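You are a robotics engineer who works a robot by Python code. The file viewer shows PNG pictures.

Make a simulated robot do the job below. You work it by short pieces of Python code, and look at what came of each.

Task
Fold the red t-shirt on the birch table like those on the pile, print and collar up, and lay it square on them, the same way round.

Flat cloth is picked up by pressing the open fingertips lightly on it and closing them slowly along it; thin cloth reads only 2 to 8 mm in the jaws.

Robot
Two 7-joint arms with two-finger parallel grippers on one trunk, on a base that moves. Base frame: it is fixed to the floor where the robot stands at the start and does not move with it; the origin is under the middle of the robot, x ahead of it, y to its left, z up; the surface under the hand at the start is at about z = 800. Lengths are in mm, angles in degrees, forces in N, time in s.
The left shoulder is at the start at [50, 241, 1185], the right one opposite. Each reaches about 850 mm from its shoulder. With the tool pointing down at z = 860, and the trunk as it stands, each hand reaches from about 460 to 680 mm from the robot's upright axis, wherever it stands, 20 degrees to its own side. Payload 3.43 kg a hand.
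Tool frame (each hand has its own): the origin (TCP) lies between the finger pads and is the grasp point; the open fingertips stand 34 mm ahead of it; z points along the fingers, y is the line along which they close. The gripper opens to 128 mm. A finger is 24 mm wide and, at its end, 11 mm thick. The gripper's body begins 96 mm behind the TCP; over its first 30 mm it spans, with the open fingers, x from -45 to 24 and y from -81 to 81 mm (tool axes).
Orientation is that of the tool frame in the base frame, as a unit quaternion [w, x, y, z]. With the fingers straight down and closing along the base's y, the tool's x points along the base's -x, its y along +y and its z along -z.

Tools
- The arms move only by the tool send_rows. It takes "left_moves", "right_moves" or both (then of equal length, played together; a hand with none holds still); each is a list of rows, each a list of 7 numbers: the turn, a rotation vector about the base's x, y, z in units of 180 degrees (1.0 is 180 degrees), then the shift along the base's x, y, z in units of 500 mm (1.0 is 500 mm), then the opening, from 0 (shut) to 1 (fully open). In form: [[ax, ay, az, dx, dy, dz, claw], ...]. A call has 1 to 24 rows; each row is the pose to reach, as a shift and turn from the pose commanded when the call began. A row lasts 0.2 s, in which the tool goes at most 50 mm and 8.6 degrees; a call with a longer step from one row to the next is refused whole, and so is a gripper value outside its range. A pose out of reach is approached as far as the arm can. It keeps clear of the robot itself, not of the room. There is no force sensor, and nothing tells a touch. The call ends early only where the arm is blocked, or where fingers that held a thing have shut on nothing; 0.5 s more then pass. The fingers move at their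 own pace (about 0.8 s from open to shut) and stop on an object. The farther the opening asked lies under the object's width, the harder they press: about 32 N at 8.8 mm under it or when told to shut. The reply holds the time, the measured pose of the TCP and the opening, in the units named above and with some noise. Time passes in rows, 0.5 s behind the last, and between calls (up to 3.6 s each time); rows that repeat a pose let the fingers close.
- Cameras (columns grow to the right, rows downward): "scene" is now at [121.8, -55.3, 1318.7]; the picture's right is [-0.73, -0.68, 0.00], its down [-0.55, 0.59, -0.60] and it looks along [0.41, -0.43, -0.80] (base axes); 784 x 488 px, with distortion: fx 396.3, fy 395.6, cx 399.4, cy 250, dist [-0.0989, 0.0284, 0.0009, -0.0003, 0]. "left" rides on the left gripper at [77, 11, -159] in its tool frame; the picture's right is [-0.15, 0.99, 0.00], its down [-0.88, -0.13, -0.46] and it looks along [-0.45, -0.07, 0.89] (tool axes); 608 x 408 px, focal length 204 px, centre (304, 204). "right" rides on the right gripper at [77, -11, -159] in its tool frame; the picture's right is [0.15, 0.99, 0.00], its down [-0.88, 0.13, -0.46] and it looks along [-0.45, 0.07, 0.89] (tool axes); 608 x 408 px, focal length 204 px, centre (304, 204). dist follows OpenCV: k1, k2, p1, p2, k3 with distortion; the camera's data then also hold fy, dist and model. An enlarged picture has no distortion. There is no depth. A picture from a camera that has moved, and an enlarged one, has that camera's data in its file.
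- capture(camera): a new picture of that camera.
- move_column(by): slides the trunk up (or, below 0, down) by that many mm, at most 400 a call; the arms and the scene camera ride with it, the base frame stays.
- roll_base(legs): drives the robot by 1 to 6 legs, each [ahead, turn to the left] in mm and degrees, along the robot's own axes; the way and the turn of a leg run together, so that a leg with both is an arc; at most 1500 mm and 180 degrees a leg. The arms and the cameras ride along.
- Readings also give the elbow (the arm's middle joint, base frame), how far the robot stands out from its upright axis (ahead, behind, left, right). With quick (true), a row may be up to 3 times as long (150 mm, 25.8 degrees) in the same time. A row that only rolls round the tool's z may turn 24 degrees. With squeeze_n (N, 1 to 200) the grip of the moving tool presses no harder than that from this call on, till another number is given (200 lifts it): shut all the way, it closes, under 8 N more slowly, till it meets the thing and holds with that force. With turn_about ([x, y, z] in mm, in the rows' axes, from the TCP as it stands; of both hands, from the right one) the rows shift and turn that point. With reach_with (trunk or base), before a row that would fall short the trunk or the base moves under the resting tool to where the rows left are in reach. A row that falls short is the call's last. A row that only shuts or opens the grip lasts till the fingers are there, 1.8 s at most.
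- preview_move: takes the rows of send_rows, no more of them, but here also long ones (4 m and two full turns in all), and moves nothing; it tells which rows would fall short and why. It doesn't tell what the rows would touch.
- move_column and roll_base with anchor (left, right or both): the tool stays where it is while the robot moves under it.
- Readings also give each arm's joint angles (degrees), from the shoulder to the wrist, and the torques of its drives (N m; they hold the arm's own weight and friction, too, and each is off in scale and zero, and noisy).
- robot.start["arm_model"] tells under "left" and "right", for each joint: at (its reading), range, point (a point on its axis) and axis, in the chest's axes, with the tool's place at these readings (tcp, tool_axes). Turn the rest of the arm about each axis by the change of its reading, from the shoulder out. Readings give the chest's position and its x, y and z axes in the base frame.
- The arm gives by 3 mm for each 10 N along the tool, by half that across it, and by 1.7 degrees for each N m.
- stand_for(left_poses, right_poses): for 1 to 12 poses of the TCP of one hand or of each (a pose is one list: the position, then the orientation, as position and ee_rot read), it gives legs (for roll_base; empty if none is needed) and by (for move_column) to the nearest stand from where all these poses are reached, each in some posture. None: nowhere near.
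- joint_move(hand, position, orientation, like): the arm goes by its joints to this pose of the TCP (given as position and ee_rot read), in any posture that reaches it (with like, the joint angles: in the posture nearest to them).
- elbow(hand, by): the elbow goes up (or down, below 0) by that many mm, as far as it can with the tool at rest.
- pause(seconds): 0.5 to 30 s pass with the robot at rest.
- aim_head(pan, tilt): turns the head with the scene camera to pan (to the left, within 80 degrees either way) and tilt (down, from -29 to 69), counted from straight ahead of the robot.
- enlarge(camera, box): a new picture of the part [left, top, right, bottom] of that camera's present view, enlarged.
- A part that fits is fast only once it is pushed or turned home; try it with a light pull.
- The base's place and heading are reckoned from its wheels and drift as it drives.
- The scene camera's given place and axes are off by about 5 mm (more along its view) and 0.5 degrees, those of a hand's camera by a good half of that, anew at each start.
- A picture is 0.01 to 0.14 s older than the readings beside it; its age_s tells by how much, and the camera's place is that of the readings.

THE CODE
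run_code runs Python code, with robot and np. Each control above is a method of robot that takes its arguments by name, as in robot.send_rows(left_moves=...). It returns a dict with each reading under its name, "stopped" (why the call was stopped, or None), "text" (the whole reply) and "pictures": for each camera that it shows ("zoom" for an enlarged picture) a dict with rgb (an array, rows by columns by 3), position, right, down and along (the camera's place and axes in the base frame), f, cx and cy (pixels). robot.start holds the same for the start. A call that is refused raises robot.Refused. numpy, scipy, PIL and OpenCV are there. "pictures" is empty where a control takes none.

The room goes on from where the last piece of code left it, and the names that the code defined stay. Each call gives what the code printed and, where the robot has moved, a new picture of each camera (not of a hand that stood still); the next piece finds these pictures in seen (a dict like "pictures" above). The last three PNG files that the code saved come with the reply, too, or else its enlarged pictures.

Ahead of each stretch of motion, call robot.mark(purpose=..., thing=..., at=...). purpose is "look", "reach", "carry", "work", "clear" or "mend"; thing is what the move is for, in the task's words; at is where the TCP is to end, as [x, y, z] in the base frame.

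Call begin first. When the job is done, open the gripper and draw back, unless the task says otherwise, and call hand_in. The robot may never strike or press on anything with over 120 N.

Request:
begin()

```text
The code runs in /workdir/runs/start0.
clock: 0.0
left_position: [366.7, -67.1, 1037.7]
left_ee_rot: [0.0, 0.0, 1.0, 0.0]
left_width: 127.9
left_joint angles: [97.4, 1.6, -81.5, 92.5, -82.2, 98.2, -87.9]
left_joint torques: [11.6, 1.51, 5.0, 0.21, 0.04, -0.27, 0.0]
left_elbow: [357.0, 230.0, 1228.0]
right_position: [334.7, -453.7, 1095.6]
right_ee_rot: [-0.001, 0.001, 1.0, -0.001]
right_width: 127.9
right_joint angles: [10.2, 103.4, 7.7, 109.7, -71.2, 102.2, -158.6]
right_joint torques: [5.12, 11.41, 6.05, -1.58, -0.04, 0.02, 0.03]
right_elbow: [56.0, -542.0, 1262.0]
trunk travel left (down, up): [-357.0, 44.0]
robot x, y, heading: [-0.3, 1.3, -0.2]
stands out: [420.0, 280.0, 300.0, 610.0]
chest position: [-0.0, 0.0, 1185.3]
chest axes: [[1.0, 0.0, 0.0], [0.0, 1.0, 0.0], [0.0, 0.0, 1.0]]
head pan, tilt: [-46.8, 53.5]
at 0 s; pictures: scene, right, left
```

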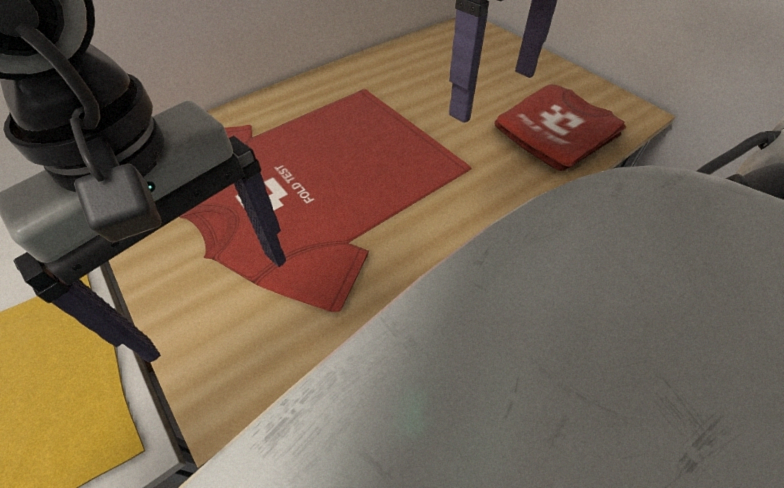

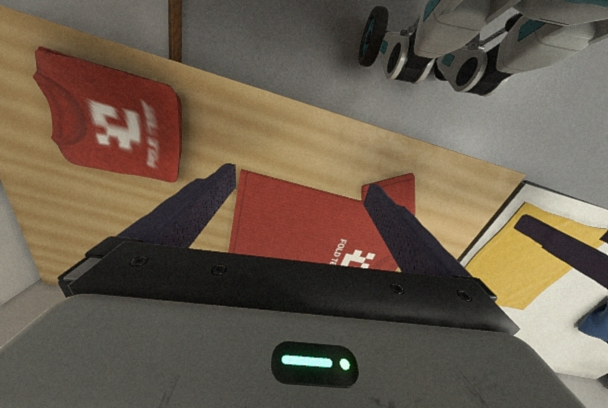

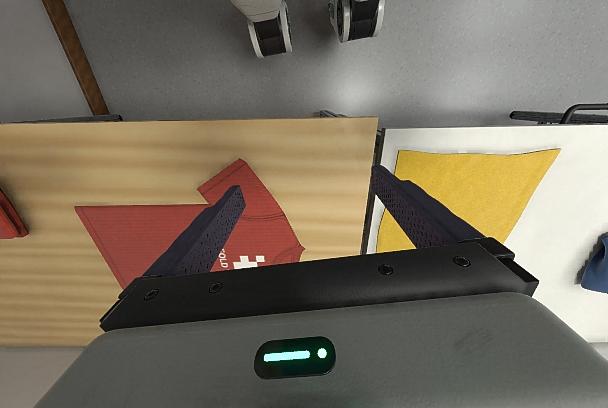

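```python
import numpy as np, cv2
from PIL import Image
st=robot.start
for k,v in st.items():
    if k not in('pictures','text'): print(k,v)
for c,p in st['pictures'].items():
    print(c,{k:v for k,v in p.items() if k!='rgb'})
r=robot.enlarge(camera='scene',box=[480,70,660,182])
r2=robot.enlarge(camera='right',box=[10,30,230,200])
```

```text
stopped None
clock 0.0
left_position [366.7, -67.1, 1037.7]
left_ee_rot [0.0, 0.0, 1.0, 0.0]
left_width 127.9
left_joint angles [97.4, 1.6, -81.5, 92.5, -82.2, 98.2, -87.9]
left_joint torques [11.6, 1.51, 5.0, 0.21, 0.04, -0.27, 0.0]
left_elbow [357.0, 230.0, 1228.0]
right_position [334.7, -453.7, 1095.6]
right_ee_rot [-0.001, 0.001, 1.0, -0.001]
right_width 127.9
right_joint angles [10.2, 103.4, 7.7, 109.7, -71.2, 102.2, -158.6]
right_joint torques [5.12, 11.41, 6.05, -1.58, -0.04, 0.02, 0.03]
right_elbow [56.0, -542.0, 1262.0]
trunk travel left (down, up) [-357.0, 44.0]
robot x, y, heading [-0.3, 1.3, -0.2]
stands out [420.0, 280.0, 300.0, 610.0]
chest position [-0.0, 0.0, 1185.3]
chest axes [[1.0, 0.0, 0.0], [0.0, 1.0, 0.0], [0.0, 0.0, 1.0]]
head pan, tilt [-46.8, 53.5]
arm_model {'left': {'at': [97.36, 1.58, -81.55, 92.53, -82.2, 98.25, -87.93], 'range': [[-66.0, 170.0], [-23.0, 147.0], [-147.0, 147.0], [2.0, 144.0], [-164.0, 164.0], [-115.0, 115.0], [-172.0, 172.0]], 'point': [[50.0, 176.7, 0.0], [50.0, 241.1, 0.0], [142.2, 243.7, 11.9], [357.5, 229.9, 42.7], [373.9, 134.7, 59.2], [366.6, -67.1, 88.4], [366.7, -67.1, 33.4]], 'axis': [[0.0, -1.0, 0.0], [-0.1281, 0.0, 0.9918], [-0.9914, -0.0277, -0.1281], [0.1308, -0.1469, -0.9805], [0.0355, 0.989, -0.1435], [0.9994, -0.0359, 0.0002], [-0.0002, 0.0001, 1.0]], 'slides': [False, False, False, False, False, False, False], 'tcp': [366.7, -67.1, -147.6], 'tool_axes': [[-1.0, -0.0003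, -0.0002], [-0.0003, 1.0, -0.0001], [0.0002, -0.0001, -1.0]]}, 'right': {'at': [10.21, 103.42, 7.75, 109.68, -71.16, 102.23, -158.55], 'range': [[-66.0, 170.0], [-23.0, 147.0], [-147.0, 147.0], [2.0, 144.0], [-164.0, 164.0], [-115.0, 115.0], [-172.0, 172.0]], 'point': [[50.0, -176.8, 0.0], [50.0, -241.2, 0.0], [46.2, -331.6, 21.2], [56.3, -542.1, 76.9], [149.3, -525.9, 103.4], [335.0, -453.1, 146.2], [334.9, -453.2, 91.2]], 'axis': [[0.0, -1.0, 0.0], [-0.9842, 0.0, -0.1773], [-0.0411, -0.9727, 0.2284], [-0.3035, 0.2299, 0.9247], [0.9102, 0.357, 0.21], [-0.3647, 0.9311, -0.002], [-0.001, -0.0026, -1.0]], 'slides': [False, False, False, False, False, False, False], 'tcp': [334.7, -453.7, -89.8], 'tool_axes': [[-1.0, 0.001, 0.001], [0.001, 1.0, -0.0026], [-0.001, -0.0026, -1.0]]}}
scene {'position': array([ 121.8,  -55.3, 1318.7]), 'right': array([-0.7293, -0.6842,  0.    ]), 'down': array([-0.5497,  0.586 , -0.5954]), 'along': array([ 0.4074, -0.4342, -0.8034]), 'f': 396.3, 'cx': 399.4, 'cy': 250.0, 'fy': 395.6, 'dist': array([-0.0989,  0.0284,  0.0009, -0.0003,  0.    ]), 'model': 'radial', 'age_s': 0.041}
right {'position': array([ 257. , -464.9, 1255.2]), 'right': array([-0.1452,  0.9894, -0.0011]), 'down': array([0.881 , 0.1298, 0.4549]), 'along': array([ 0.4502,  0.0652, -0.8906]), 'f': 203.7, 'cx': 304.0, 'cy': 204.0, 'age_s': 0.034}
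left {'position': array([ 289.2,  -56.4, 1197.2]), 'right': array([0.1466, 0.9892, 0.0015]), 'down': array([ 0.8804, -0.1311,  0.4558]), 'along': array([ 0.4511, -0.0655, -0.89  ]), 'f': 203.7, 'cx': 304.0, 'cy': 204.0, 'age_s': 0.028}
at 0 s; pictures: 002_zoom.png, 003_zoom.png
```

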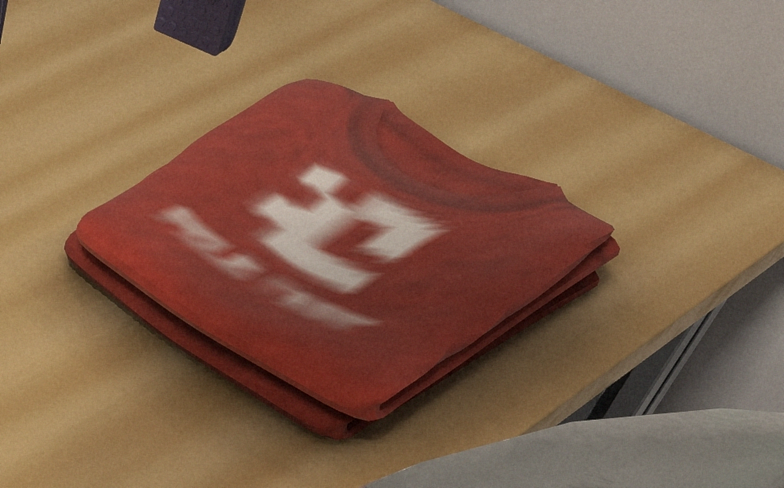

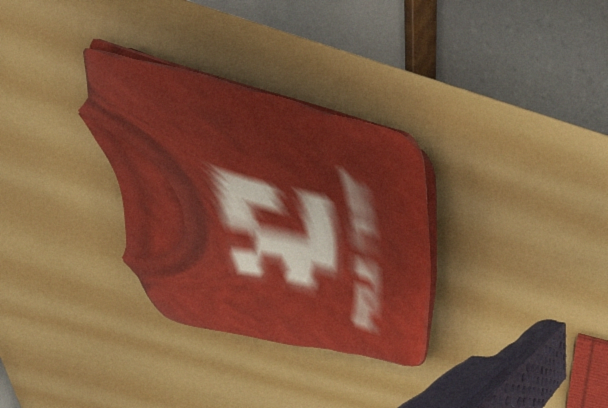

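```python
def proj(p,P):
    P=np.asarray(P,float); d=P-p['position']
    z=d@p['along']; x=d@p['right']/z; y=d@p['down']/z
    if 'dist' in p and p.get('dist') is not None:
        k1,k2,p1,p2,k3=p['dist']; r2=x*x+y*y; r2=np.minimum(r2,4)
        f=1+k1*r2+k2*r2**2+k3*r2**3
        x,y=x*f+2*p1*x*y+p2*(r2+2*x*x), y*f+p1*(r2+2*y*y)+2*p2*x*y
    u=p['f']*x+p['cx']; v=p.get('fy',p['f'])*y+p['cy']
    u=np.where(z>1,u,-1e4)
    return np.stack([u,v],-1)
def ray(p,u,v):
    x=(u-p['cx'])/p['f']; y=(v-p['cy'])/p.get('fy',p['f'])
    if p.get('dist') is not None:
        q=cv2.undistortPoints(np.array([[[x,y]]],float),np.eye(3),np.array(p['dist'],float)); x,y=q[0,0]
    d=p['along']+x*p['right']+y*p['down']; return d/np.linalg.norm(d)
def hit(p,u,v,z=800):
    d=ray(p,u,v); return p['position']+d*(z-p['position'][2])/d[2]
def tri(obs):
    A=np.zeros((3,3));b=np.zeros(3)
    for p,u,v in obs:
        d=ray(p,u,v);M=np.eye(3)-np.outer(d,d);A+=M;b+=M@p['position']
    X=np.linalg.solve(A,b)
    return X,[np.round(np.linalg.norm(np.cross(X-p['position'],ray(p,u,v))),1) for p,u,v in obs]
def ortho(p,z=800,xr=(100,900),yr=(-1100,200),s=1.0,grid=True):
    # up = +x, left=+y
    xs=np.arange(xr[1],xr[0],-1/s); ys=np.arange(yr[1],yr[0],-1/s)
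    Y,X=np.meshgrid(ys,xs); P=np.stack([X,Y,np.full_like(X,z)],-1)
    uv=proj(p,P).astype(np.float32)
    im=cv2.remap(np.ascontiguousarray(p['rgb']),uv[...,0],uv[...,1],cv2.INTER_CUBIC)
    if grid:
        g=im.copy()
        for x in range(int(np.ceil(xr[0]/100))*100,xr[1]+1,100):
            r=int((xr[1]-x)*s); cv2.line(g,(0,r),(im.shape[1],r),(0,255,255),1); cv2.putText(im,str(x),(2,r-2),0,0.45,(255,255,255),1);cv2.putText(g,str(x),(2,r-2),0,0.45,(255,255,255),1)
        for y in range(int(np.ceil(yr[0]/100))*100,yr[1]+1,100):
            c=int((yr[1]-y)*s); cv2.line(g,(c,0),(c,im.shape[0]),(0,255,255),1); cv2.putText(im,str(y),(c+2,12),0,0.45,(255,255,255),1);cv2.putText(g,str(y),(c+2,12),0,0.45,(255,255,255),1)
        im=cv2.addWeighted(im,0.7,g,0.3,0)
    return im
def save(im,n): Image.fromarray(im).save(n)
S0=st['pictures']
for c in S0: save(ortho(S0[c],xr=(0,900),yr=(-1100,300),s=0.9),f'o_{c}.png')
print(tri([(S0['scene'],470.5,168.5),(S0['right'],239.5,170),(S0['left'],75,206.5)]))
print(tri([(S0['scene'],338,311),(S0['right'],414,174),(S0['left'],241,158)]))
print(tri([(S0['scene'],369,251),(S0['right'],361,187),(S0['left'],196,189)]))
```

```text
(array([ 426.18004091, -593.40407923,  788.43501057]), [np.float64(5.9), np.float64(1.9), np.float64(4.3)])
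(array([ 371.29255018, -191.55140741,  804.40986694]), [np.float64(0.7), np.float64(0.5), np.float64(0.3)])
(array([ 420.86153437, -302.72029144,  800.57809405]), [np.float64(2.6), np.float64(0.6), np.float64(2.3)])
at 0 s; pictures: o_scene.png, o_right.png, o_left.png
```

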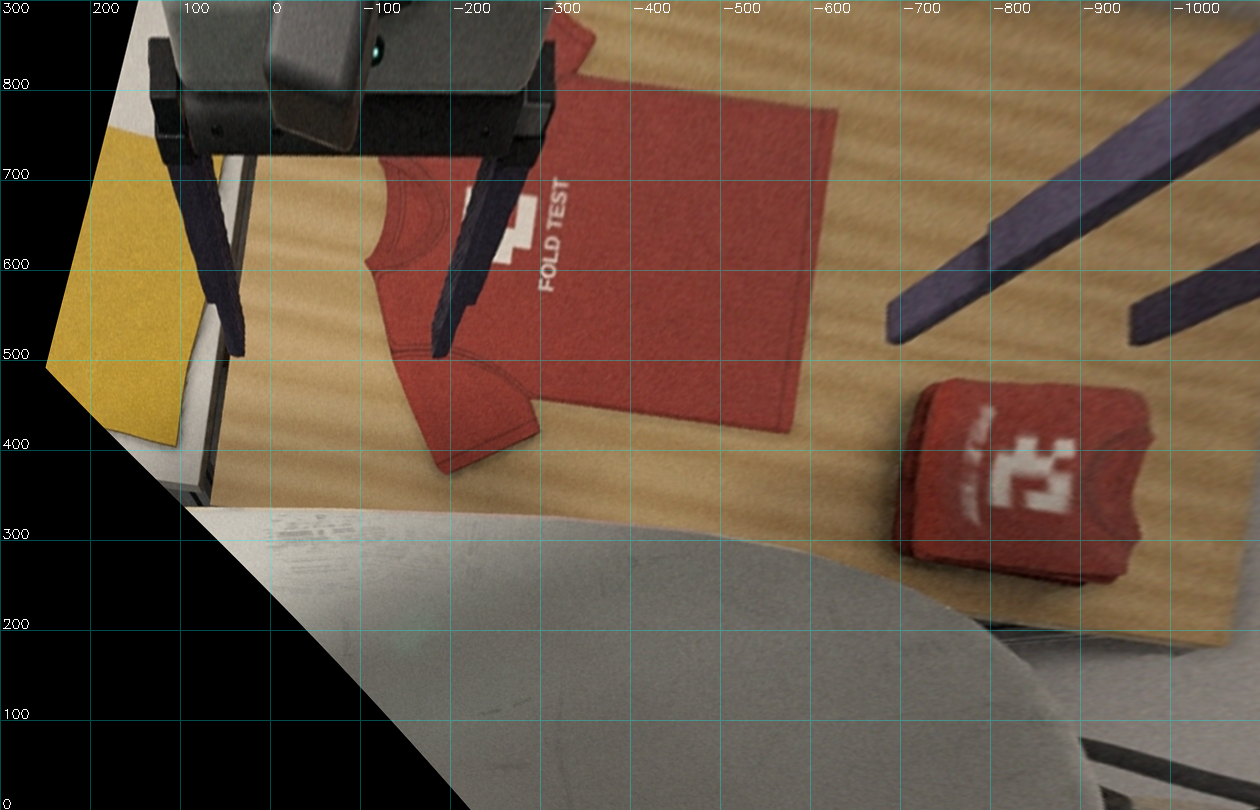

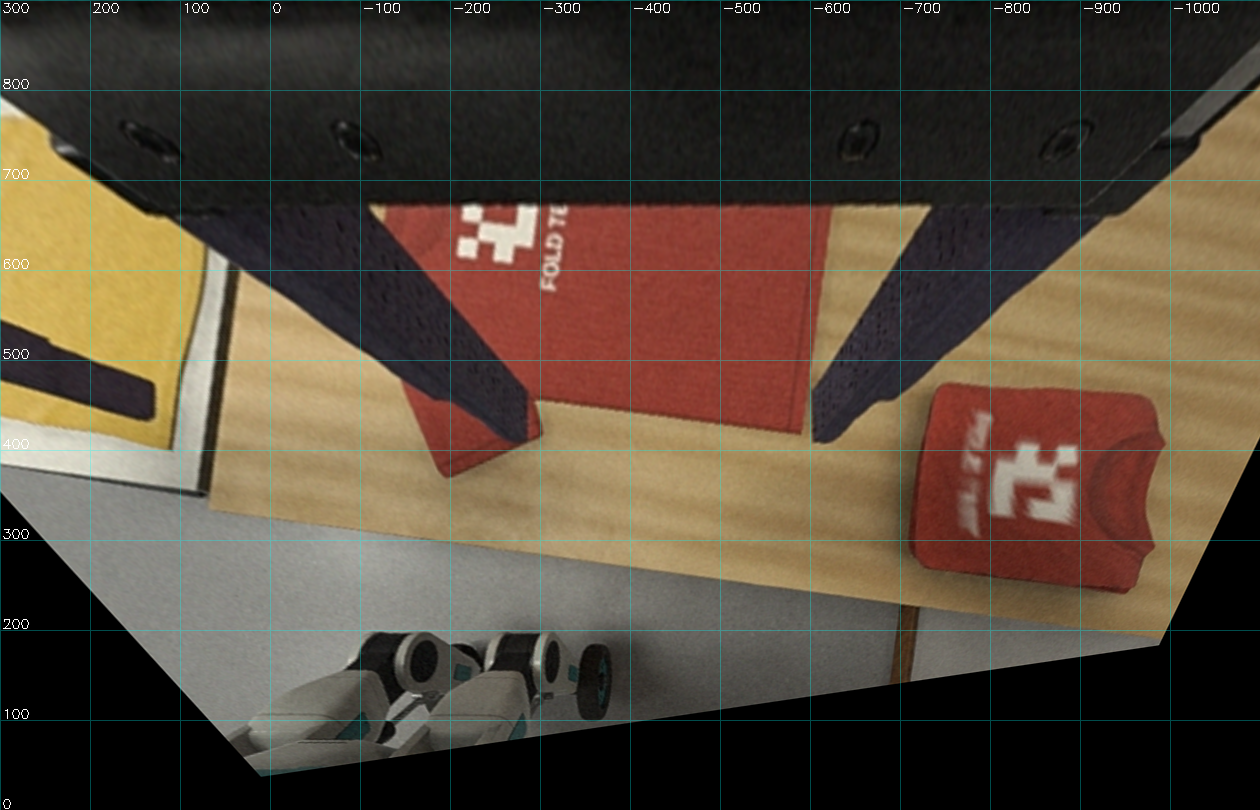

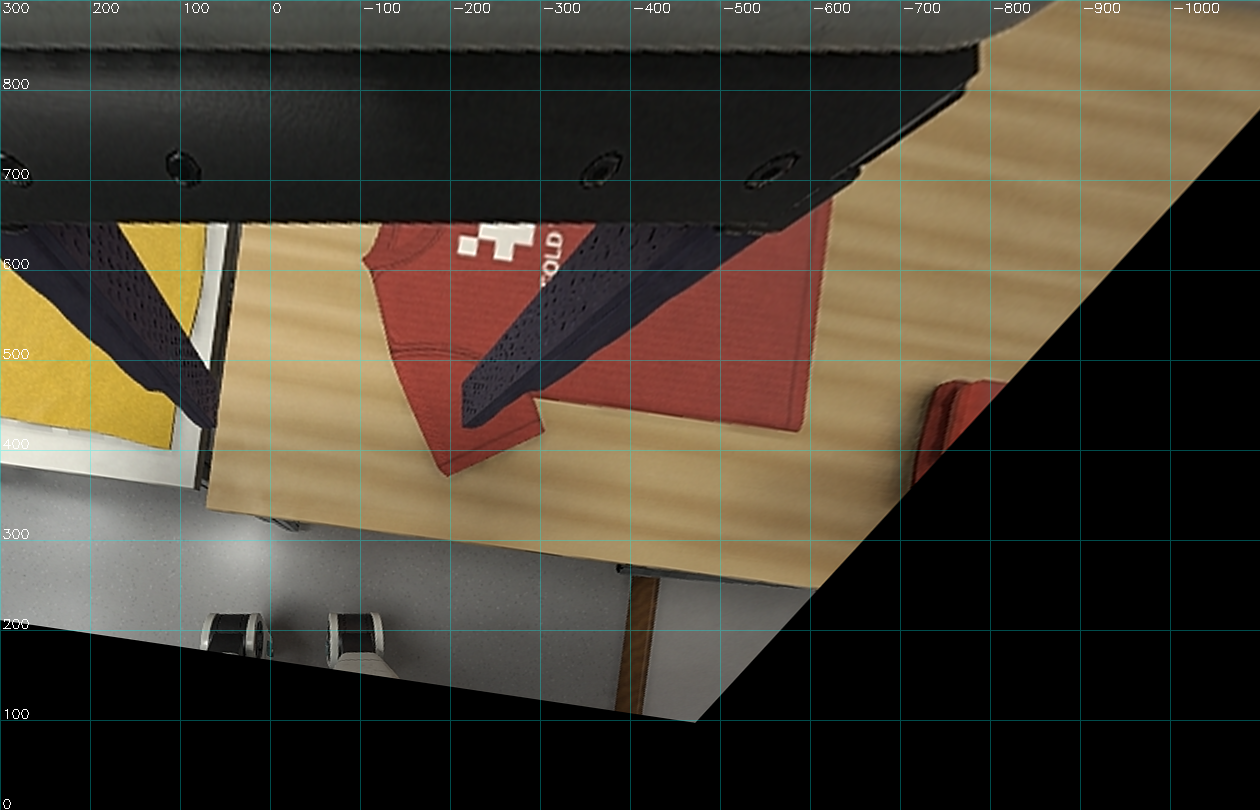

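```python
z1=robot.enlarge(camera='scene',box=[170,170,400,320])
z2=robot.enlarge(camera='left',box=[180,145,330,275])
z3=robot.enlarge(camera='left',box=[0,170,70,250])
```

```text
at 0 s; pictures: 004_zoom.png, 005_zoom.png, 006_zoom.png
```

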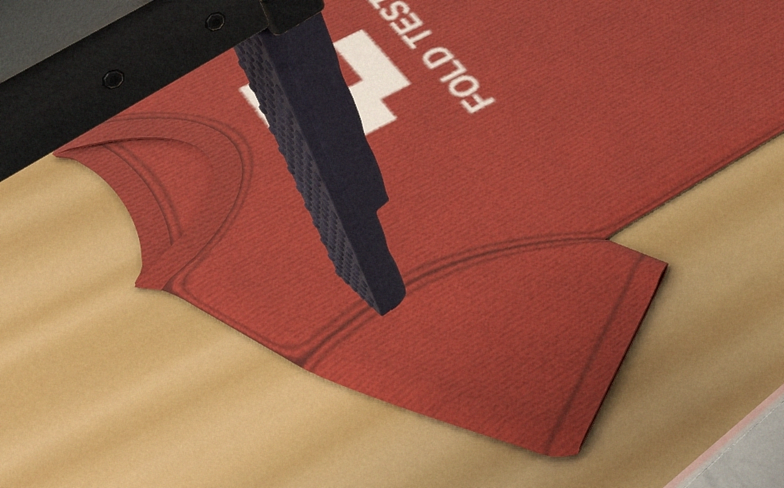

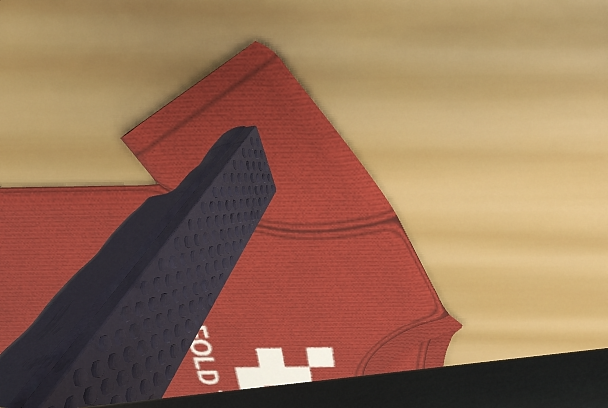

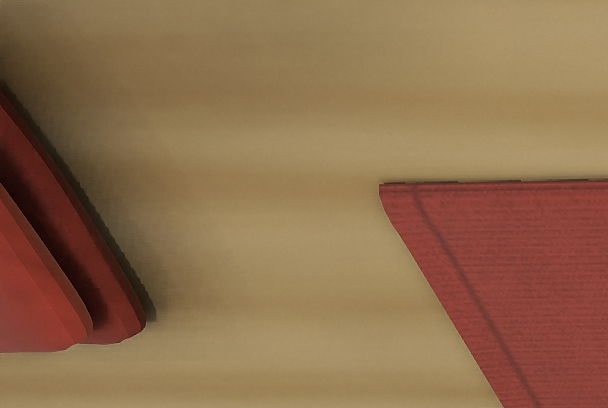

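```python
z1=robot.enlarge(camera='right',box=[330,0,608,186])
z2=robot.enlarge(camera='left',box=[0,0,420,200])
z3=robot.enlarge(camera='right',box=[0,0,300,200])
```

```text
at 0 s; pictures: 007_zoom.png, 008_zoom.png, 009_zoom.png
```

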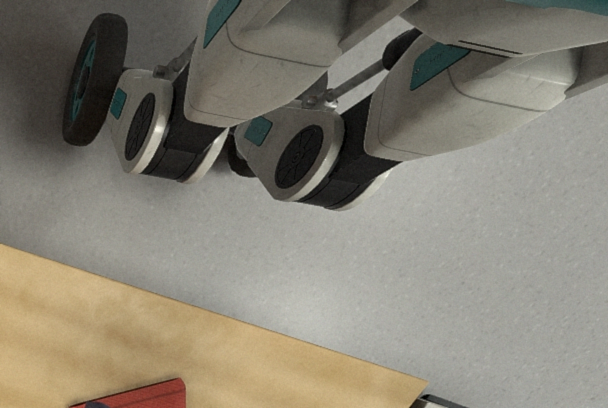

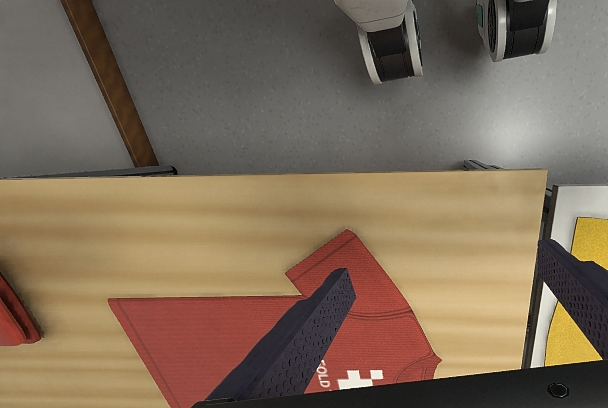

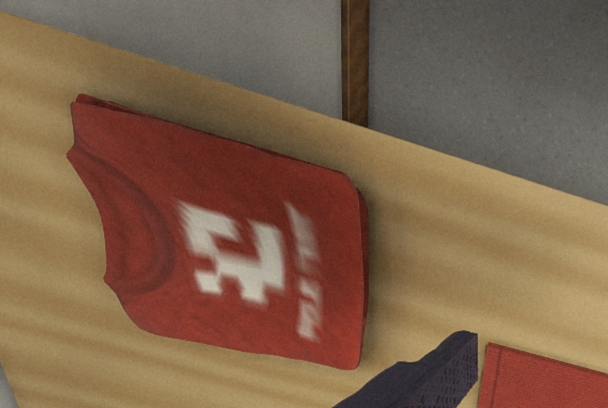

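```python
R_,L_,Sc=S0['right'],S0['left'],S0['scene']
print('skirt',hit(R_,182,5,0),hit(R_,182,58,0),hit(L_,60,0,0),hit(L_,108,113,0))
print('foot1',hit(L_,322,112,0),hit(L_,322,112,30),'foot2',hit(L_,120,116,0),hit(L_,120,116,30))
print('knee R',tri([(R_,402,82),(L_,272,54)]),'knee L',tri([(R_,476,95),(L_,361,37)]))
print('wheel',hit(R_,368,66,60),hit(R_,375,36,100))
print('table', hit(L_,378,117),hit(R_,525,174),hit(Sc,674,117),hit(Sc,478,15),hit(Sc,210,108))
# pile points
def z2s(box,W,u,v): 
    s=(box[2]-box[0])/W; return box[0]+u*s,box[1]+v*s
bs=[480,70,660,182]; br=[10,30,230,200]
print(r2['pictures']['zoom'].keys())
Zs=r['pictures']['zoom'];Zr=r2['pictures']['zoom']
for n,a,b in [('collar far',(393,101),(123,259)),('collar near',(558,185),(79,109)),('shoulder near',(613,229),(85,50)),('print top sq',(316,164),(237,275)),('print corner',(447,230),(205,167)),('print bot',(350,292),(333,200)),('corner far fold',(78,232),(422,364))]:
    print(n,tri([(Zs,*a),(Zr,*b)]))
```

```text
skirt [  -47.32077494 -1080.27477505     0.        ] [  159.67442916 -1105.31138371     0.        ] [ -249.07767108 -1050.11838814     0.        ] [  198.16983569 -1104.56050197     0.        ]
foot1 [361.77807363  32.23399191   0.        ] [359.95937817  30.0129597   30.        ] foot2 [  221.36570184 -1049.12791527     0.        ] [  223.06552555 -1024.25167282    30.        ]
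knee R (array([ 151.39695129, -134.65561524,  426.36617029]), [np.float64(0.7), np.float64(0.7)]) knee L (array([151.96053709, 135.56934621, 435.69833647]), [np.float64(1.2), np.float64(1.2)])
wheel [  65.3610459  -177.72121009   60.        ] [ -41.35063916 -188.4480238   100.        ]
table [336.22059588  71.77676228 800.        ] [334.34819004  66.60585006 800.        ] [  182.04610921 -1058.96385432   800.        ] [  832.45584506 -1171.97575648   800.        ] [ 988.75869331 -334.93765422  800.        ]
dict_keys(['position', 'right', 'down', 'along', 'f', 'cx', 'cy', 'age_s', 'rgb'])
collar far (array([  415.79139512, -1009.20755795,   785.57200126]), [np.float64(3.0), np.float64(3.0)])
collar near (array([ 296.62484566, -977.64346803,  798.161959  ]), [np.float64(6.9), np.float64(6.9)])
shoulder near (array([ 255.00213346, -949.4213633 ,  803.89155473]), [np.float64(6.7), np.float64(6.7)])
print top sq (array([ 411.43548703, -900.20812275,  795.64924048]), [np.float64(1.9), np.float64(1.9)])
print corner (array([ 324.84433251, -898.59293536,  794.20519616]), [np.float64(5.0), np.float64(5.0)])
print bot (array([ 331.51668509, -787.9331627 ,  809.81261093]), [np.float64(3.0), np.float64(3.0)])
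corner far fold (array([ 469.19806546, -738.04002655,  806.12824783]), [np.float64(0.4), np.float64(0.4)])
at 0 s; pictures: none, as the robot has not moved
```

```python
z1=robot.enlarge(camera='scene',box=[175,190,295,265])
z2=robot.enlarge(camera='scene',box=[290,235,410,315])
z3=robot.enlarge(camera='scene',box=[520,105,640,180])
```

```text
at 0 s; pictures: 010_zoom.png, 011_zoom.png, 012_zoom.png
```

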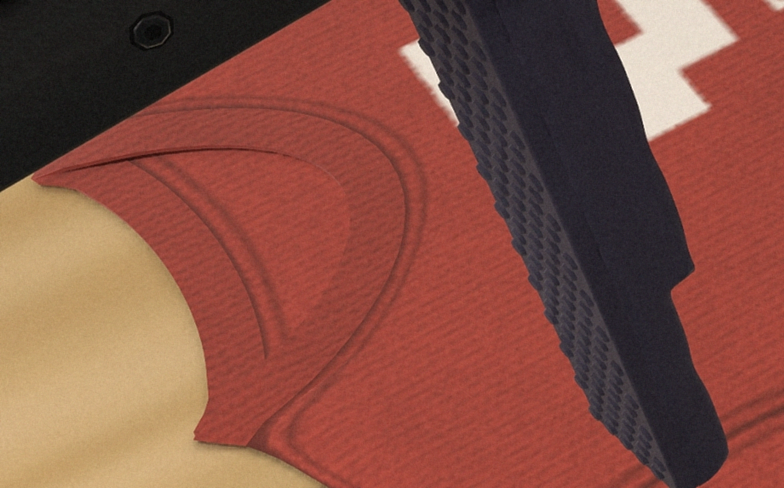

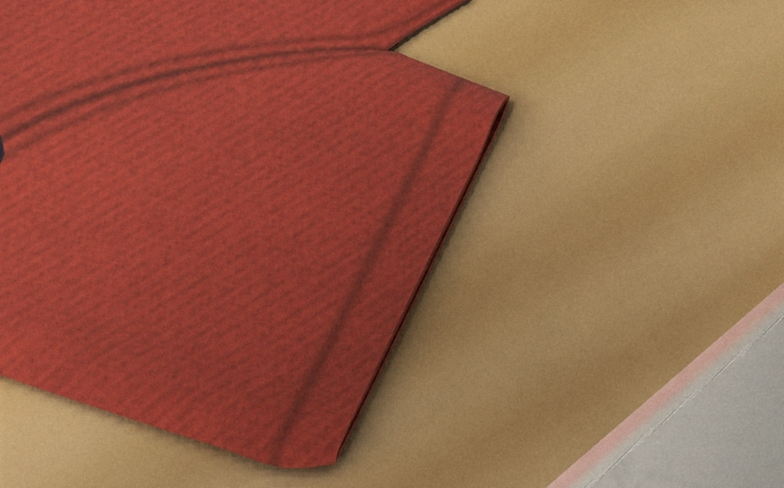

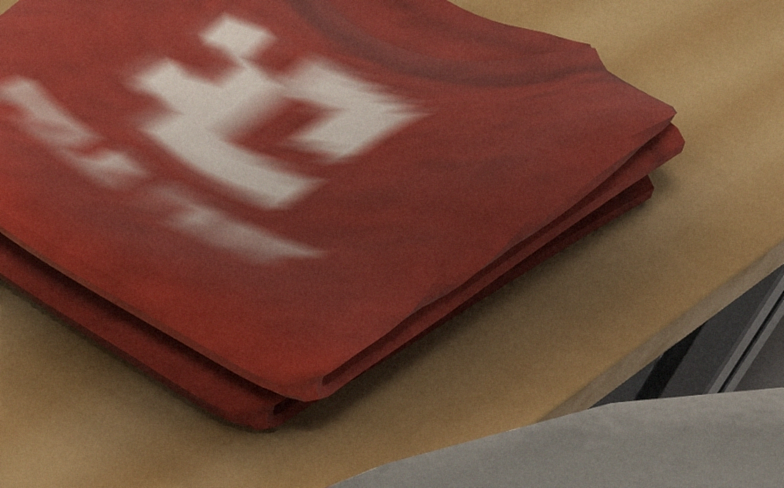

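```python
from scipy.spatial.transform import Rotation as Rot, Slerp
from scipy.optimize import least_squares
AM=st['arm_model']
def rodr(ax,th):
    K=np.array([[0,-ax[2],ax[1]],[ax[2],0,-ax[0]],[-ax[1],ax[0],0]])
    return np.eye(3)+np.sin(th)*K+(1-np.cos(th))*K@K
MD={}
for h in AM:
    m=AM[h]; ax=np.array(m['axis']); ax/=np.linalg.norm(ax,axis=1)[:,None]
    MD[h]=dict(at=np.array(m['at']),rg=np.array(m['range']),pt=np.array(m['point']),ax=ax,tcp=np.array(m['tcp']),R=Rot.from_matrix(np.array(m['tool_axes']).T).as_matrix())
def fk(h,q,jac=False):
    m=MD[h]; R=np.eye(3); t=np.zeros(3); pts=[];axs=[]
    for i in range(7):
        pts.append(R@m['pt'][i]+t); axs.append(R@m['ax'][i])
        Ri=rodr(m['ax'][i],np.radians(q[i]-m['at'][i])); ti=m['pt'][i]-Ri@m['pt'][i]
        t=R@ti+t; R=R@Ri
    p=R@m['tcp']+t; pts=np.array(pts);axs=np.array(axs)
    if jac: return p,R@m['R'],pts,axs
    return p,R@m['R'],pts
def ik(h,p,R,q0,it=60):
    m=MD[h]; q=np.array(q0,float); lo,hi=m['rg'][:,0]+3,m['rg'][:,1]-3; mid=(lo+hi)/2; half=(hi-lo)/2
    for k in range(it):
        pp,RR,pts,axs=fk(h,q,True)
        e=np.r_[p-pp,200*Rot.from_matrix(R@RR.T).as_rotvec()]
        J=np.vstack([np.cross(axs,pp-pts).T,200*axs.T])
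        Jp=J.T@np.linalg.inv(J@J.T+100*np.eye(6))
        n=np.linalg.norm(e)
        dq=np.degrees(Jp@(e*min(1,80/max(n,1e-9))))
        g=-((q-mid)/half)**5*6*(k<it-8)
        dq+=(np.eye(7)-np.linalg.pinv(J)@J)@g
        q=np.clip(q+dq,lo,hi)
    pp,RR,pts=fk(h,q)
    return q,np.linalg.norm(np.r_[p-pp,200*Rot.from_matrix(R@RR.T).as_rotvec()]),pts
# table frame: u = away from the robot (b), v = to the left (-a); origin near-left corner
TH=np.radians(-7.7); TO=np.array([335.,69,0]); RT=rodr([0,0,1],TH)
def W(a,b,z): return TO+RT@np.array([b,-a,z])
def T(p): 
    q=RT.T@(np.asarray(p,float)-TO); return np.array([-q[1],q[0],q[2]])
def tool(az,lean_a=0,lean_b=0):
    # az: azimuth of tool x (camera) from +b, ccw; lean_a / lean_b: the gripper's body leans toward +a / +b
    x=np.array([np.cos(np.radians(az)),np.sin(np.radians(az)),0]); z=np.array([0,0,-1.]); R=np.c_[x,np.cross(z,x),z]
    return RT@rodr([1,0,0],np.radians(lean_a))@rodr([0,1,0],np.radians(lean_b))@R
def chest(stand,cz):
    a,b,hd=stand; return W(a,b,cz),RT@rodr([0,0,1],np.radians(hd))
def test(h,stand,cz,tip,R,q0):
    c,Rc=chest(stand,cz); p=W(*tip)-34*R[:,2]
    q,e,pts=ik(h,Rc.T@(p-c),Rc.T@R,q0)
    return q,e,np.array([T(c+Rc@x) for x in pts])
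print(T([0,0,0]),[T(x).round() for x in ([-47,-1080,0],[198,-1104,0],[420,-588,0],[778,-632,0],[608,-105,0],[372,-195,0])])
np.set_printoptions(suppress=True,precision=1,linewidth=160)
qs={'left':[30,50,-40,90,0,60,0],'right':[30,50,-40,90,0,60,0]}
print(fk('left',qs['left'])[2],fk('right',qs['right'])[2])
```

```text
[ 113.2632129  -322.73432511    0.        ] [array([1190., -225.,    0.]), array([1181.,   21.,    0.]), array([640., 172.,   0.]), array([635., 533.,   0.]), array([136., 294.,   0.]), array([257.,  72.,   0.])]
[[  50.   176.7    0. ]
 [  50.   241.1    0. ]
 [  79.9  312.4  -51.8]
 [ 167.8  470.3 -173.4]
 [ 261.5  446.  -188.6]
 [ 447.1  361.7 -197.4]
 [ 456.8  313.8 -172.1]] [[  50.  -176.8    0. ]
 [  50.  -241.2    0. ]
 [  79.9 -312.4  -51.7]
 [ 167.9 -470.4 -173.4]
 [ 261.6 -446.  -188.7]
 [ 447.1 -361.7 -197.6]
 [ 456.8 -313.9 -172.2]]
at 0 s; pictures: none, as the robot has not moved
```

```python
q_l=np.array(st['left_joint angles']); q_r=np.array(st['right_joint angles'])
def seq(h,stand,cz,poses,q0,pr=True):
    q=np.array(q0,float); out=[]
    for tip,R in poses:
        q,e,pts=test(h,stand,cz,tip,R,q); out.append((q,e,pts))
        if pr: print(h[0],np.array(tip),'e%.1f'%e,q.round(),'elb',pts[3].round())
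    return out
for stand in [(480,-270,0)]:
  for azl,azr in [(-90,90),(90,-90),(-90,-90)]:
    print(stand,azl,azr)
    for h,a,az,q0 in [('left',170,azl,q_l),('right',620,azr,q_r)]:
        q0=q0.copy(); q0[6]=(az+45 if h=='left' else -(az-45))
        seq(h,stand,1229,[((a,253,800),tool(az)),((a,300,1000),tool(az)),((a,80,805),tool(az,0,-30)),((a,280,800),tool(az)),((a,100,1000),tool(az)),((a,280,805),tool(az,0,20))],q0)
```

```text
(480, -270, 0) -90 90
l [170 253 800] e0.0 [ 73.  45. -93.  77. -98.  73. -57.] elb [  32.    2. 1161.]
l [ 170  300 1000] e0.0 [ 99.  41. -98.  69. -83.  91. -63.] elb [  50.   24. 1264.]
l [170  80 805] e26.0 [  34.   82.  -82.  137. -161.   56.   -9.] elb [ -65. -182. 1177.]
l [170 280 800] e0.0 [  71.   41.  -87.   68. -100.   76.  -62.] elb [  52.   14. 1147.]
l [ 170  100 1000] e0.0 [ 96.  72. -89. 122. -85.  95. -39.] elb [ -49. -104. 1242.]
l [170 280 805] e34.0 [ 74.   6. -91.   5. -89.  93. -97.] elb [ 226.   78. 1143.]
r [620 253 800] e210.0 [-63. 144.  42.  86. -69.  46. -37.] elb [ 893.   17. 1333.]
r [ 620  300 1000] e134.5 [-63. 144.  60.  73. -63.  76. -47.] elb [ 889.   17. 1339.]
r [620  80 805] e226.3 [ -63.  144.   33.  141. -158.   77.   56.] elb [ 895.   17. 1331.]
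r [620 280 800] e231.5 [-63. 144.  42.  81. -65.  47. -42.] elb [ 893.   17. 1333.]
r [ 620  100 1000] e5.5 [-55. 144.  58. 120. -69.  68. -17.] elb [ 890.   -2. 1372.]
r [620 280 805] e303.0 [-63. 144.  41.  60. -40.  68. -65.] elb [ 893.   17. 1333.]
(480, -270, 0) 90 -90
l [170 253 800] e0.0 [ 72.  45. -92.  77. -99.  74. 123.] elb [  32.    1. 1158.]
l [ 170  300 1000] e0.0 [ 99.  41. -98.  69. -83.  91. 117.] elb [  50.   24. 1265.]
l [170  80 805] e20.8 [  10.   80.  -57.  137. -161.   57.  167.] elb [ -64. -197. 1163.]
l [170 280 800] e0.0 [  66.   40.  -79.   68. -105.   79.  117.] elb [  54.   10. 1132.]
l [ 170  100 1000] e0.0 [ 94.  72. -86. 122. -85.  96. 141.] elb [ -49. -104. 1239.]
l [170 280 805] e33.6 [ 74.   6. -91.   5. -90.  93.  83.] elb [ 225.   78. 1143.]
r [620 253 800] e208.5 [-63. 144.  41.  86. -68.  45. 143.] elb [ 893.   17. 1333.]
r [ 620  300 1000] e134.2 [-63. 144.  59.  73. -63.  75. 133.] elb [ 890.   17. 1338.]
r [620  80 805] e349.8 [ -63.  144.   64.  141. -133.  104.  169.] elb [ 889.   17. 1340.]
r [620 280 800] e230.1 [-63. 144.  40.  80. -64.  46. 138.] elb [ 893.   17. 1333.]
r [ 620  100 1000] e9.2 [-53. 144.  56. 120. -68.  67. 163.] elb [ 890.   -5. 1377.]
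r [620 280 805] e302.3 [-63. 144.  40.  60. -38.  67. 115.] elb [ 893.   17. 1333.]
(480, -270, 0) -90 -90
l [170 253 800] e0.0 [ 73.  45. -93.  77. -98.  73. -57.] elb [  32.    2. 1161.]
l [ 170  300 1000] e0.0 [ 99.  41. -98.  69. -83.  91. -63.] elb [  50.   24. 1264.]
l [170  80 805] e26.0 [  34.   82.  -82.  137. -161.   56.   -9.] elb [ -65. -182. 1177.]
l [170 280 800] e0.0 [  71.   41.  -87.   68. -100.   76.  -62.] elb [  52.   14. 1147.]
l [ 170  100 1000] e0.0 [ 96.  72. -89. 122. -85.  95. -39.] elb [ -49. -104. 1242.]
l [170 280 805] e34.0 [ 74.   6. -91.   5. -89.  93. -97.] elb [ 226.   78. 1143.]
r [620 253 800] e208.5 [-63. 144.  41.  86. -68.  45. 143.] elb [ 893.   17. 1333.]
r [ 620  300 1000] e134.2 [-63. 144.  59.  73. -63.  75. 133.] elb [ 890.   17. 1338.]
r [620  80 805] e349.8 [ -63.  144.   64.  141. -133.  104.  169.] elb [ 889.   17. 1340.]
r [620 280 800] e230.1 [-63. 144.  40.  80. -64.  46. 138.] elb [ 893.   17. 1333.]
r [ 620  100 1000] e9.2 [-53. 144.  56. 120. -68.  67. 163.] elb [ 890.   -5. 1377.]
r [620 280 805] e302.3 [-63. 144.  40.  60. -38.  67. 115.] elb [ 893.   17. 1333.]
at 0 s; pictures: none, as the robot has not moved
```

```python
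def seed(h,az): return np.array([80,45,-92,77,-90,80,((az+45 if h=='left' else -(az-45))+180)%360-180])
for stand in [(450,-280,0)]:
  for azl,azr in [(-90,90)]:
    print(stand,azl,azr)
    for h,a,az in [('left',170,azl),('right',620,azr)]:
        seq(h,stand,1229,[((a,253,800),tool(az)),((a,300,1000),tool(az)),((a,80,805),tool(az,0,-10)),((a,80,805),tool(az,0,-20)),((a,80,805),tool(az,0,-30)),((a,280,800),tool(az)),((a,100,1000),tool(az)),((a,280,805),tool(az,0,10))],seed(h,az))
def pair(c,z,psi,half=75,lean=15,pitch=0):
    # psi: azimuth (ccw from +b) of the direction from the right hand to the left hand; cameras face inward
    out={}
    for h,s in (('left',1),('right',-1)):
        ang=np.radians(psi); d=np.array([np.cos(ang),np.sin(ang),0])  # in (b,-a) axes
        tip=(c[0]-s*half*d[1],c[1]+s*half*d[0],z)
        R0=tool(psi+(180 if s>0 else 0)); dw=RT@d
        R=rodr(dw,np.radians(pitch))@rodr(np.cross([0,0,1],dw),np.radians(s*lean))@R0
        out[h]=(tip,R)
    return out
for stand in [(450,-280,0),(450,-250,20),(550,-280,20)]:
    print(stand)
    P=[pair((390,170),800,180),pair((390,170),1070,180),pair((420,170),1070,135),pair((450,170),1070,90)]
    for h in ('left','right'): seq(h,stand,1229,[p[h] for p in P],seed(h,0 if h=='left' else 180))
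for stand in [(650,-280,-45),(720,-280,-30),(760,-280,-20)]:
    print(stand)
    P=[pair((900,150),1100,45),pair((1015,135),1090,0),pair((900,135),950,0,pitch=-15),pair((770,135),840,0,pitch=-30)]
    for h in ('left','right'): seq(h,stand,1229,[p[h] for p in P],seed(h,-135 if h=='left' else 45))
```

```text
(450, -280, 0) -90 90
l [170 253 800] e0.0 [ 74.  41. -93.  74. -99.  74. -55.] elb [  21.    7. 1158.]
l [ 170  300 1000] e0.0 [ 99.  36. -98.  66. -83.  90. -61.] elb [  41.   29. 1266.]
l [170  80 805] e0.0 [  62.   69.  -93.  127. -126.   69.  -25.] elb [ -73. -116. 1166.]
l [170  80 805] e0.0 [  46.   73.  -83.  133. -144.   66.  -18.] elb [ -81. -148. 1153.]
l [170  80 805] e20.6 [  25.   74.  -71.  137. -161.   64.  -12.] elb [ -84. -181. 1139.]
l [170 280 800] e0.0 [  70.   36.  -85.   65. -102.   77.  -60.] elb [  42.   17. 1142.]
l [ 170  100 1000] e0.0 [ 98.  66. -91. 121. -84.  94. -34.] elb [ -65.  -86. 1250.]
l [170 280 805] e0.0 [ 76.  25. -95.  44. -88.  83. -71.] elb [  93.   49. 1157.]
r [620 253 800] e0.0 [ 75.  28. -96.  73. -99.  74. -43.] elb [ 818.   44. 1155.]
r [ 620  300 1000] e0.0 [ 99.  24. -99.  65. -80.  89. -50.] elb [ 799.   58. 1272.]
r [620  80 805] e0.0 [  70.   47. -102.  125. -128.   76.   -5.] elb [ 906.  -20. 1148.]
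r [620  80 805] e0.0 [  63.   49. -102.  132. -146.   79.    2.] elb [ 912.  -37. 1126.]
r [620  80 805] e13.6 [  64.   48. -112.  136. -161.   82.   13.] elb [ 908.  -33. 1124.]
r [620 280 800] e0.0 [ 76.  24. -96.  64. -96.  74. -48.] elb [ 797.   53. 1156.]
r [ 620  100 1000] e0.0 [104.  46. -98. 120. -80.  87. -17.] elb [ 901.   -7. 1282.]
r [620 280 805] e0.0 [ 76.  14. -96.  42. -87.  83. -61.] elb [ 745.   67. 1155.]
(450, -280, 0)
l [390.  95. 800.] e0.0 [  73.   24. -107.  116. -130.   79.  101.] elb [ 100.   46. 1138.]
l [ 390.   95. 1070.] e0.0 [118.  26. -96. 122. -80.  84.  95.] elb [  91.   25. 1362.]
l [ 367.  117. 1070.] e0.0 [111.  40. -92. 122. -80.  79.  37.] elb [  24.    4. 1317.]
l [ 375.  170. 1070.] e0.0 [106.  36. -92. 100. -70.  82. -26.] elb [  44.   24. 1300.]
r [390. 245. 800.] e39.1 [  76.  -11.  -99.   34.  -81.   81. -135.] elb [ 611.   60. 1151.]
r [ 390.  245. 1070.] e66.4 [ 101.  -20.  -93.    5.  -75.  112. -154.] elb [ 566.   49. 1283.]
r [ 473.  223. 1070.] e144.4 [  98.  -20.  -94.    5.  -80.  112. -147.] elb [ 566.   52. 1267.]
r [ 525.  170. 1070.] e337.1 [  93.  -20.  -95.    5.  -86.  112. -153.] elb [ 566.   54. 1242.]
(450, -250, 20)
l [390.  95. 800.] e0.0 [  74.    4. -108.  106. -127.   76.   91.] elb [ 101.   -8. 1138.]
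l [ 390.   95. 1070.] e0.0 [117.   7. -93. 112. -80.  79.  85.] elb [  97.  -31. 1370.]
l [ 367.  117. 1070.] e0.0 [110.  18. -91. 110. -77.  75.  28.] elb [  39.  -45. 1333.]
l [ 375.  170. 1070.] e0.0 [106.  10. -92.  85. -66.  80. -36.] elb [  72.  -19. 1313.]
r [390. 245. 800.] e0.0 [  74.   20.  -95.   64.  -85.   81. -117.] elb [ 644.  178. 1145.]
r [ 390.  245. 1070.] e0.0 [ 108.   22. -101.   70.  -60.   98. -112.] elb [ 657.  178. 1315.]
r [ 473.  223. 1070.] e0.0 [109.  49. -97.  98. -63.  89. -65.] elb [ 795.  150. 1298.]
r [ 525.  170. 1070.] e0.0 [108.  68. -89. 126. -71.  86. -11.] elb [ 880.   94. 1271.]
(550, -280, 20)
l [390.  95. 800.] e0.0 [  73.   21. -104.  109. -127.   72.   76.] elb [ 121.  -83. 1139.]
l [ 390.   95. 1070.] e0.0 [113.  23. -94. 114. -83.  81.  71.] elb [ 116.  -98. 1343.]
l [ 367.  117. 1070.] e0.0 [107.  31. -92. 107. -76.  78.  11.] elb [  81. -117. 1311.]
l [ 375.  170. 1070.] e0.0 [105.  19. -94.  79. -65.  84. -50.] elb [ 129.  -72. 1305.]
r [390. 245. 800.] e12.3 [  73.  -16.  -88.    5.  -88.   85. -141.] elb [ 565.   77. 1146.]
r [ 390.  245. 1070.] e46.6 [ 100.  -20.  -86.    5.  -82.  112. -142.] elb [ 547.   70. 1281.]
r [ 473.  223. 1070.] e246.3 [  97.  -20.  -93.    5.  -86.  112. -154.] elb [ 546.   72. 1262.]
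r [ 525.  170. 1070.] e429.6 [  91.  -20.  -95.    5.  -89.  112. -158.] elb [ 545.   74. 1231.]
(650, -280, -45)
l [ 847.  203. 1100.] e0.0 [109.  49. -92.  92. -66.  91. -45.] elb [ 505.  229. 1298.]
l [1015.  210. 1090.] e70.9 [ 102.  -13.  -90.    5.  -76.  109. -126.] elb [ 785.   67. 1290.]
l [900. 210. 950.] e263.2 [  86.  -20.  -91.    5.  -89.  108. -169.] elb [ 804.   38. 1210.]
l [770. 210. 840.] e354.2 [  74.  -20.  -90.    5.  -89.  103. -169.] elb [ 796.   31. 1149.]
r [ 953.   97. 1100.] e0.0 [107.  11. -90.  77. -68.  83. -24.] elb [1093. -236. 1320.]
r [1015.   60. 1090.] e0.0 [111.  22. -95.  92. -77.  79.  25.] elb [1121. -290. 1332.]
r [900.  60. 950.] e0.0 [ 102.    0. -105.  104. -103.   77.   59.] elb [1059. -188. 1288.]
r [770.  60. 840.] e73.9 [  64.  -20. -106.   83. -137.  105.   64.] elb [ 948. -148. 1101.]
(720, -280, -30)
l [ 847.  203. 1100.] e0.0 [109.  37. -94.  87. -63.  90. -54.] elb [ 509.  182. 1311.]
l [1015.  210. 1090.] e45.7 [ 102.  -20.  -94.    5.  -69.  111. -129.] elb [ 783.   62. 1288.]
l [900. 210. 950.] e184.0 [  87.  -20.  -90.    5.  -86.  109. -169.] elb [ 786.   67. 1214.]
l [770. 210. 840.] e281.2 [  76.  -20.  -89.    5.  -88.  103. -169.] elb [ 782.   61. 1161.]
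r [ 953.   97. 1100.] e0.0 [109.  26. -89.  98. -71.  81.  -2.] elb [1193. -182. 1322.]
r [1015.   60. 1090.] e0.0 [114.  36. -95. 112. -79.  81.  47.] elb [1217. -232. 1335.]
r [900.  60. 950.] e0.0 [ 106.    3. -107.  113. -100.   81.   79.] elb [1101.  -95. 1307.]
r [770.  60. 840.] e78.6 [  66.  -20. -106.   81. -130.  109.   77.] elb [ 975.  -73. 1106.]
(760, -280, -20)
l [ 847.  203. 1100.] e0.0 [109.  28. -94.  81. -61.  90. -62.] elb [ 520.  145. 1318.]
l [1015.  210. 1090.] e48.9 [ 103.  -20.  -99.    5.  -60.  111. -129.] elb [ 763.   68. 1291.]
l [900. 210. 950.] e136.5 [  87.  -20.  -89.    5.  -83.  109. -169.] elb [ 765.   74. 1216.]
l [770. 210. 840.] e233.4 [  78.  -20.  -87.    5.  -87.  104. -169.] elb [ 763.   68. 1170.]
r [ 953.   97. 1100.] e0.0 [110.  34. -89. 109. -73.  82.  11.] elb [1239. -134. 1321.]
r [1015.   60. 1090.] e0.0 [116.  43. -94. 122. -79.  84.  60.] elb [1262. -180. 1335.]
r [900.  60. 950.] e0.0 [ 107.    4. -109.  117.  -97.   82.   91.] elb [1109.  -37. 1316.]
r [770.  60. 840.] e71.9 [  67.  -20. -106.   78. -125.  110.   84.] elb [ 976.  -29. 1113.]
at 0 s; pictures: none, as the robot has not moved
```

```python
def pair(c,z,psi,half=80,ll=18,lr=18,pitch=0):
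    out={}
    for h,s,lean in (('left',1,ll),('right',-1,lr)):
        ang=np.radians(psi); d=np.array([np.cos(ang),np.sin(ang),0])
        tip=(c[0]-s*half*d[1],c[1]+s*half*d[0],z)
        R0=tool(psi+(180 if s>0 else 0)); dw=RT@d
        R=rodr(dw,np.radians(pitch))@rodr(np.cross([0,0,1],dw),np.radians(s*lean))@R0
        out[h]=(tip,R)
    return out
def marg(h,q):
    rg=MD[h]['rg']; m=np.minimum(q-rg[:,0],rg[:,1]-q); m[3]-=15; return m.min()
def ev(stand,P,psi):
    res=[]
    for h in ('left','right'):
        az=psi-stand[2]+(180 if h=='left' else 0)
        o=seq(h,stand,1229,[p[h] for p in P],seed(h,az),pr=False)
        res+= [max(x[1] for x in o),min(marg(h,x[0]) for x in o)]
    return np.array(res)
for pos in [(480,-280),(520,-280),(520,-250),(560,-250),(600,-250)]:
    for hd in (20,35,50):
        P=[pair((390,175),800,180),pair((390,175),1070,180)]
        print(pos,hd,ev((*pos,hd),P,180))
    for hd in (-50,-60,-70):
        P=[pair((1025,135),1090,0,pitch=-10),pair((900,135),950,0,pitch=-20),pair((770,135),840,0,pitch=-35)]
        print(pos,hd,ev((*pos,hd),P,0))
```

```text
(480, -280) 20 [ 0. 17.  0. 10.]
(480, -280) 35 [ 0.  17.9  0.  14.1]
(480, -280) 50 [ 0.   4.8  0.  10.2]
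(480, -280) -50 [159.6  28.7   0.   11. ]
(480, -280) -60 [408.6 -12.    0.    3.8]
(480, -280) -70 [483.5 -12.   47.7   3. ]
(520, -280) 20 [ 0.  13.6  5.8 -5.7]
(520, -280) 35 [ 0.  24.3  0.  14.1]
(520, -280) 50 [ 0.  10.   0.  12.5]
(520, -280) -50 [151.2   6.3   0.    5.6]
(520, -280) -60 [419.3 -12.   23.6   3. ]
(520, -280) -70 [ 0.   0.2 82.6  3. ]
(520, -250) 20 [ 0.   7.4  0.  11.7]
(520, -250) 35 [ 0.  19.3  0.  16.3]
(520, -250) 50 [ 0.  13.6  0.  13.7]
(520, -250) -50 [122.2   5.4   0.    7.4]
(520, -250) -60 [18.1  3.3  5.9  3. ]
(520, -250) -70 [ 0.  18.2 44.5  3. ]
(560, -250) 20 [ 0.   4.9  6.  -5.7]
(560, -250) 35 [ 0.  17.4  0.  15.9]
(560, -250) 50 [ 0.  19.   0.  15.5]
(560, -250) -50 [103.5  -9.1   4.3   3. ]
(560, -250) -60 [ 0.  12.8 35.2  3. ]
(560, -250) -70 [ 0.  15.2 80.8  3. ]
(600, -250) 20 [  0.    3.4  39.3 -12. ]
(600, -250) 35 [ 0.  16.5  0.  14.4]
(600, -250) 50 [ 0.  24.   0.  16.4]
(600, -250) -50 [ 0.   1.8 33.7  3. ]
(600, -250) -60 [ 0.  17.3 74.4  3. ]
(600, -250) -70 [  0.   13.2 127.8   3. ]
at 0 s; pictures: none, as the robot has not moved
```

```python
for ll,lr in [(18,18),(10,25)]:
  print(ll,lr)
  for pos in [(560,-280),(600,-280),(640,-280),(680,-280),(600,-230),(640,-230)]:
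    s=''
    for hd in (-35,-45,-55,-65):
        P=[pair((1025,135),1090,0,ll=ll,lr=lr,pitch=-10),pair((900,135),950,0,ll=ll,lr=lr,pitch=-15),pair((770,135),840,0,ll=ll,lr=lr,pitch=-25)]
        s+=' %d:'%hd+str(ev((*pos,hd),P,0).round())
    print(pos,s)
```

```text
18 18
(560, -280)  -35:[165.  16.   0.  12.] -45:[114.   9.   0.  11.] -55:[63. -8.  0.  4.] -65:[ 0. 16. 47.  3.]
(600, -280)  -35:[159.  14.   0.  11.] -45:[94. -6.  0.  5.] -55:[ 0.  8. 31.  3.] -65:[ 0. 21. 89.  3.]
(640, -280)  -35:[69. 30.  0.  5.] -45:[ 2. -9. 24.  3.] -55:[ 0. 20. 75.  3.] -65:[  0.  19. 138.   3.]
(680, -280)  -35:[286. -12.  21.   3.] -45:[ 0. 19. 70.  3.] -55:[  0.  22. 132.   3.] -65:[  0.  17. 187.   3.]
(600, -230)  -35:[233. -12.   0.   0.] -45:[301. -12.   0.   7.] -55:[ 0. 17.  6.  3.] -65:[ 0. 11. 37.  3.]
(640, -230)  -35:[250. -12.   0.   1.] -45:[ 0. 21. 10.  3.] -55:[ 0. 14. 39.  3.] -65:[ 0.  9. 76.  3.]
10 25
(560, -280)  -35:[247. -12.   0.   6.] -45:[84.  5.  0. 13.] -55:[388. -12.   0.   7.] -65:[ 0. 16. 13.  3.]
(600, -280)  -35:[259. -12.   0.   5.] -45:[329. -12.   0.   7.] -55:[ 0. 19.  8.  3.] -65:[ 0. 13. 47.  3.]
(640, -280)  -35:[274. -12.   0.   5.] -45:[ 0. 18.  9.  3.] -55:[ 0. 15. 44.  3.] -65:[ 0. 10. 91.  3.]
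(680, -280)  -35:[ 0.  8. 12.  3.] -45:[ 0. 19. 46.  3.] -55:[ 0. 13. 94.  3.] -65:[  0.   9. 143.   3.]
(600, -230)  -35:[242. -12.   0.  -6.] -45:[ 0. 12.  0.  3.] -55:[0. 9. 0. 4.] -65:[ 0.  3. 13.  3.]
(640, -230)  -35:[ 0.  1.  0. -5.] -45:[ 0. 13.  3.  2.] -55:[ 0.  6. 20.  3.] -65:[ 0.  1. 42.  3.]
at 0 s; pictures: none, as the robot has not moved
```

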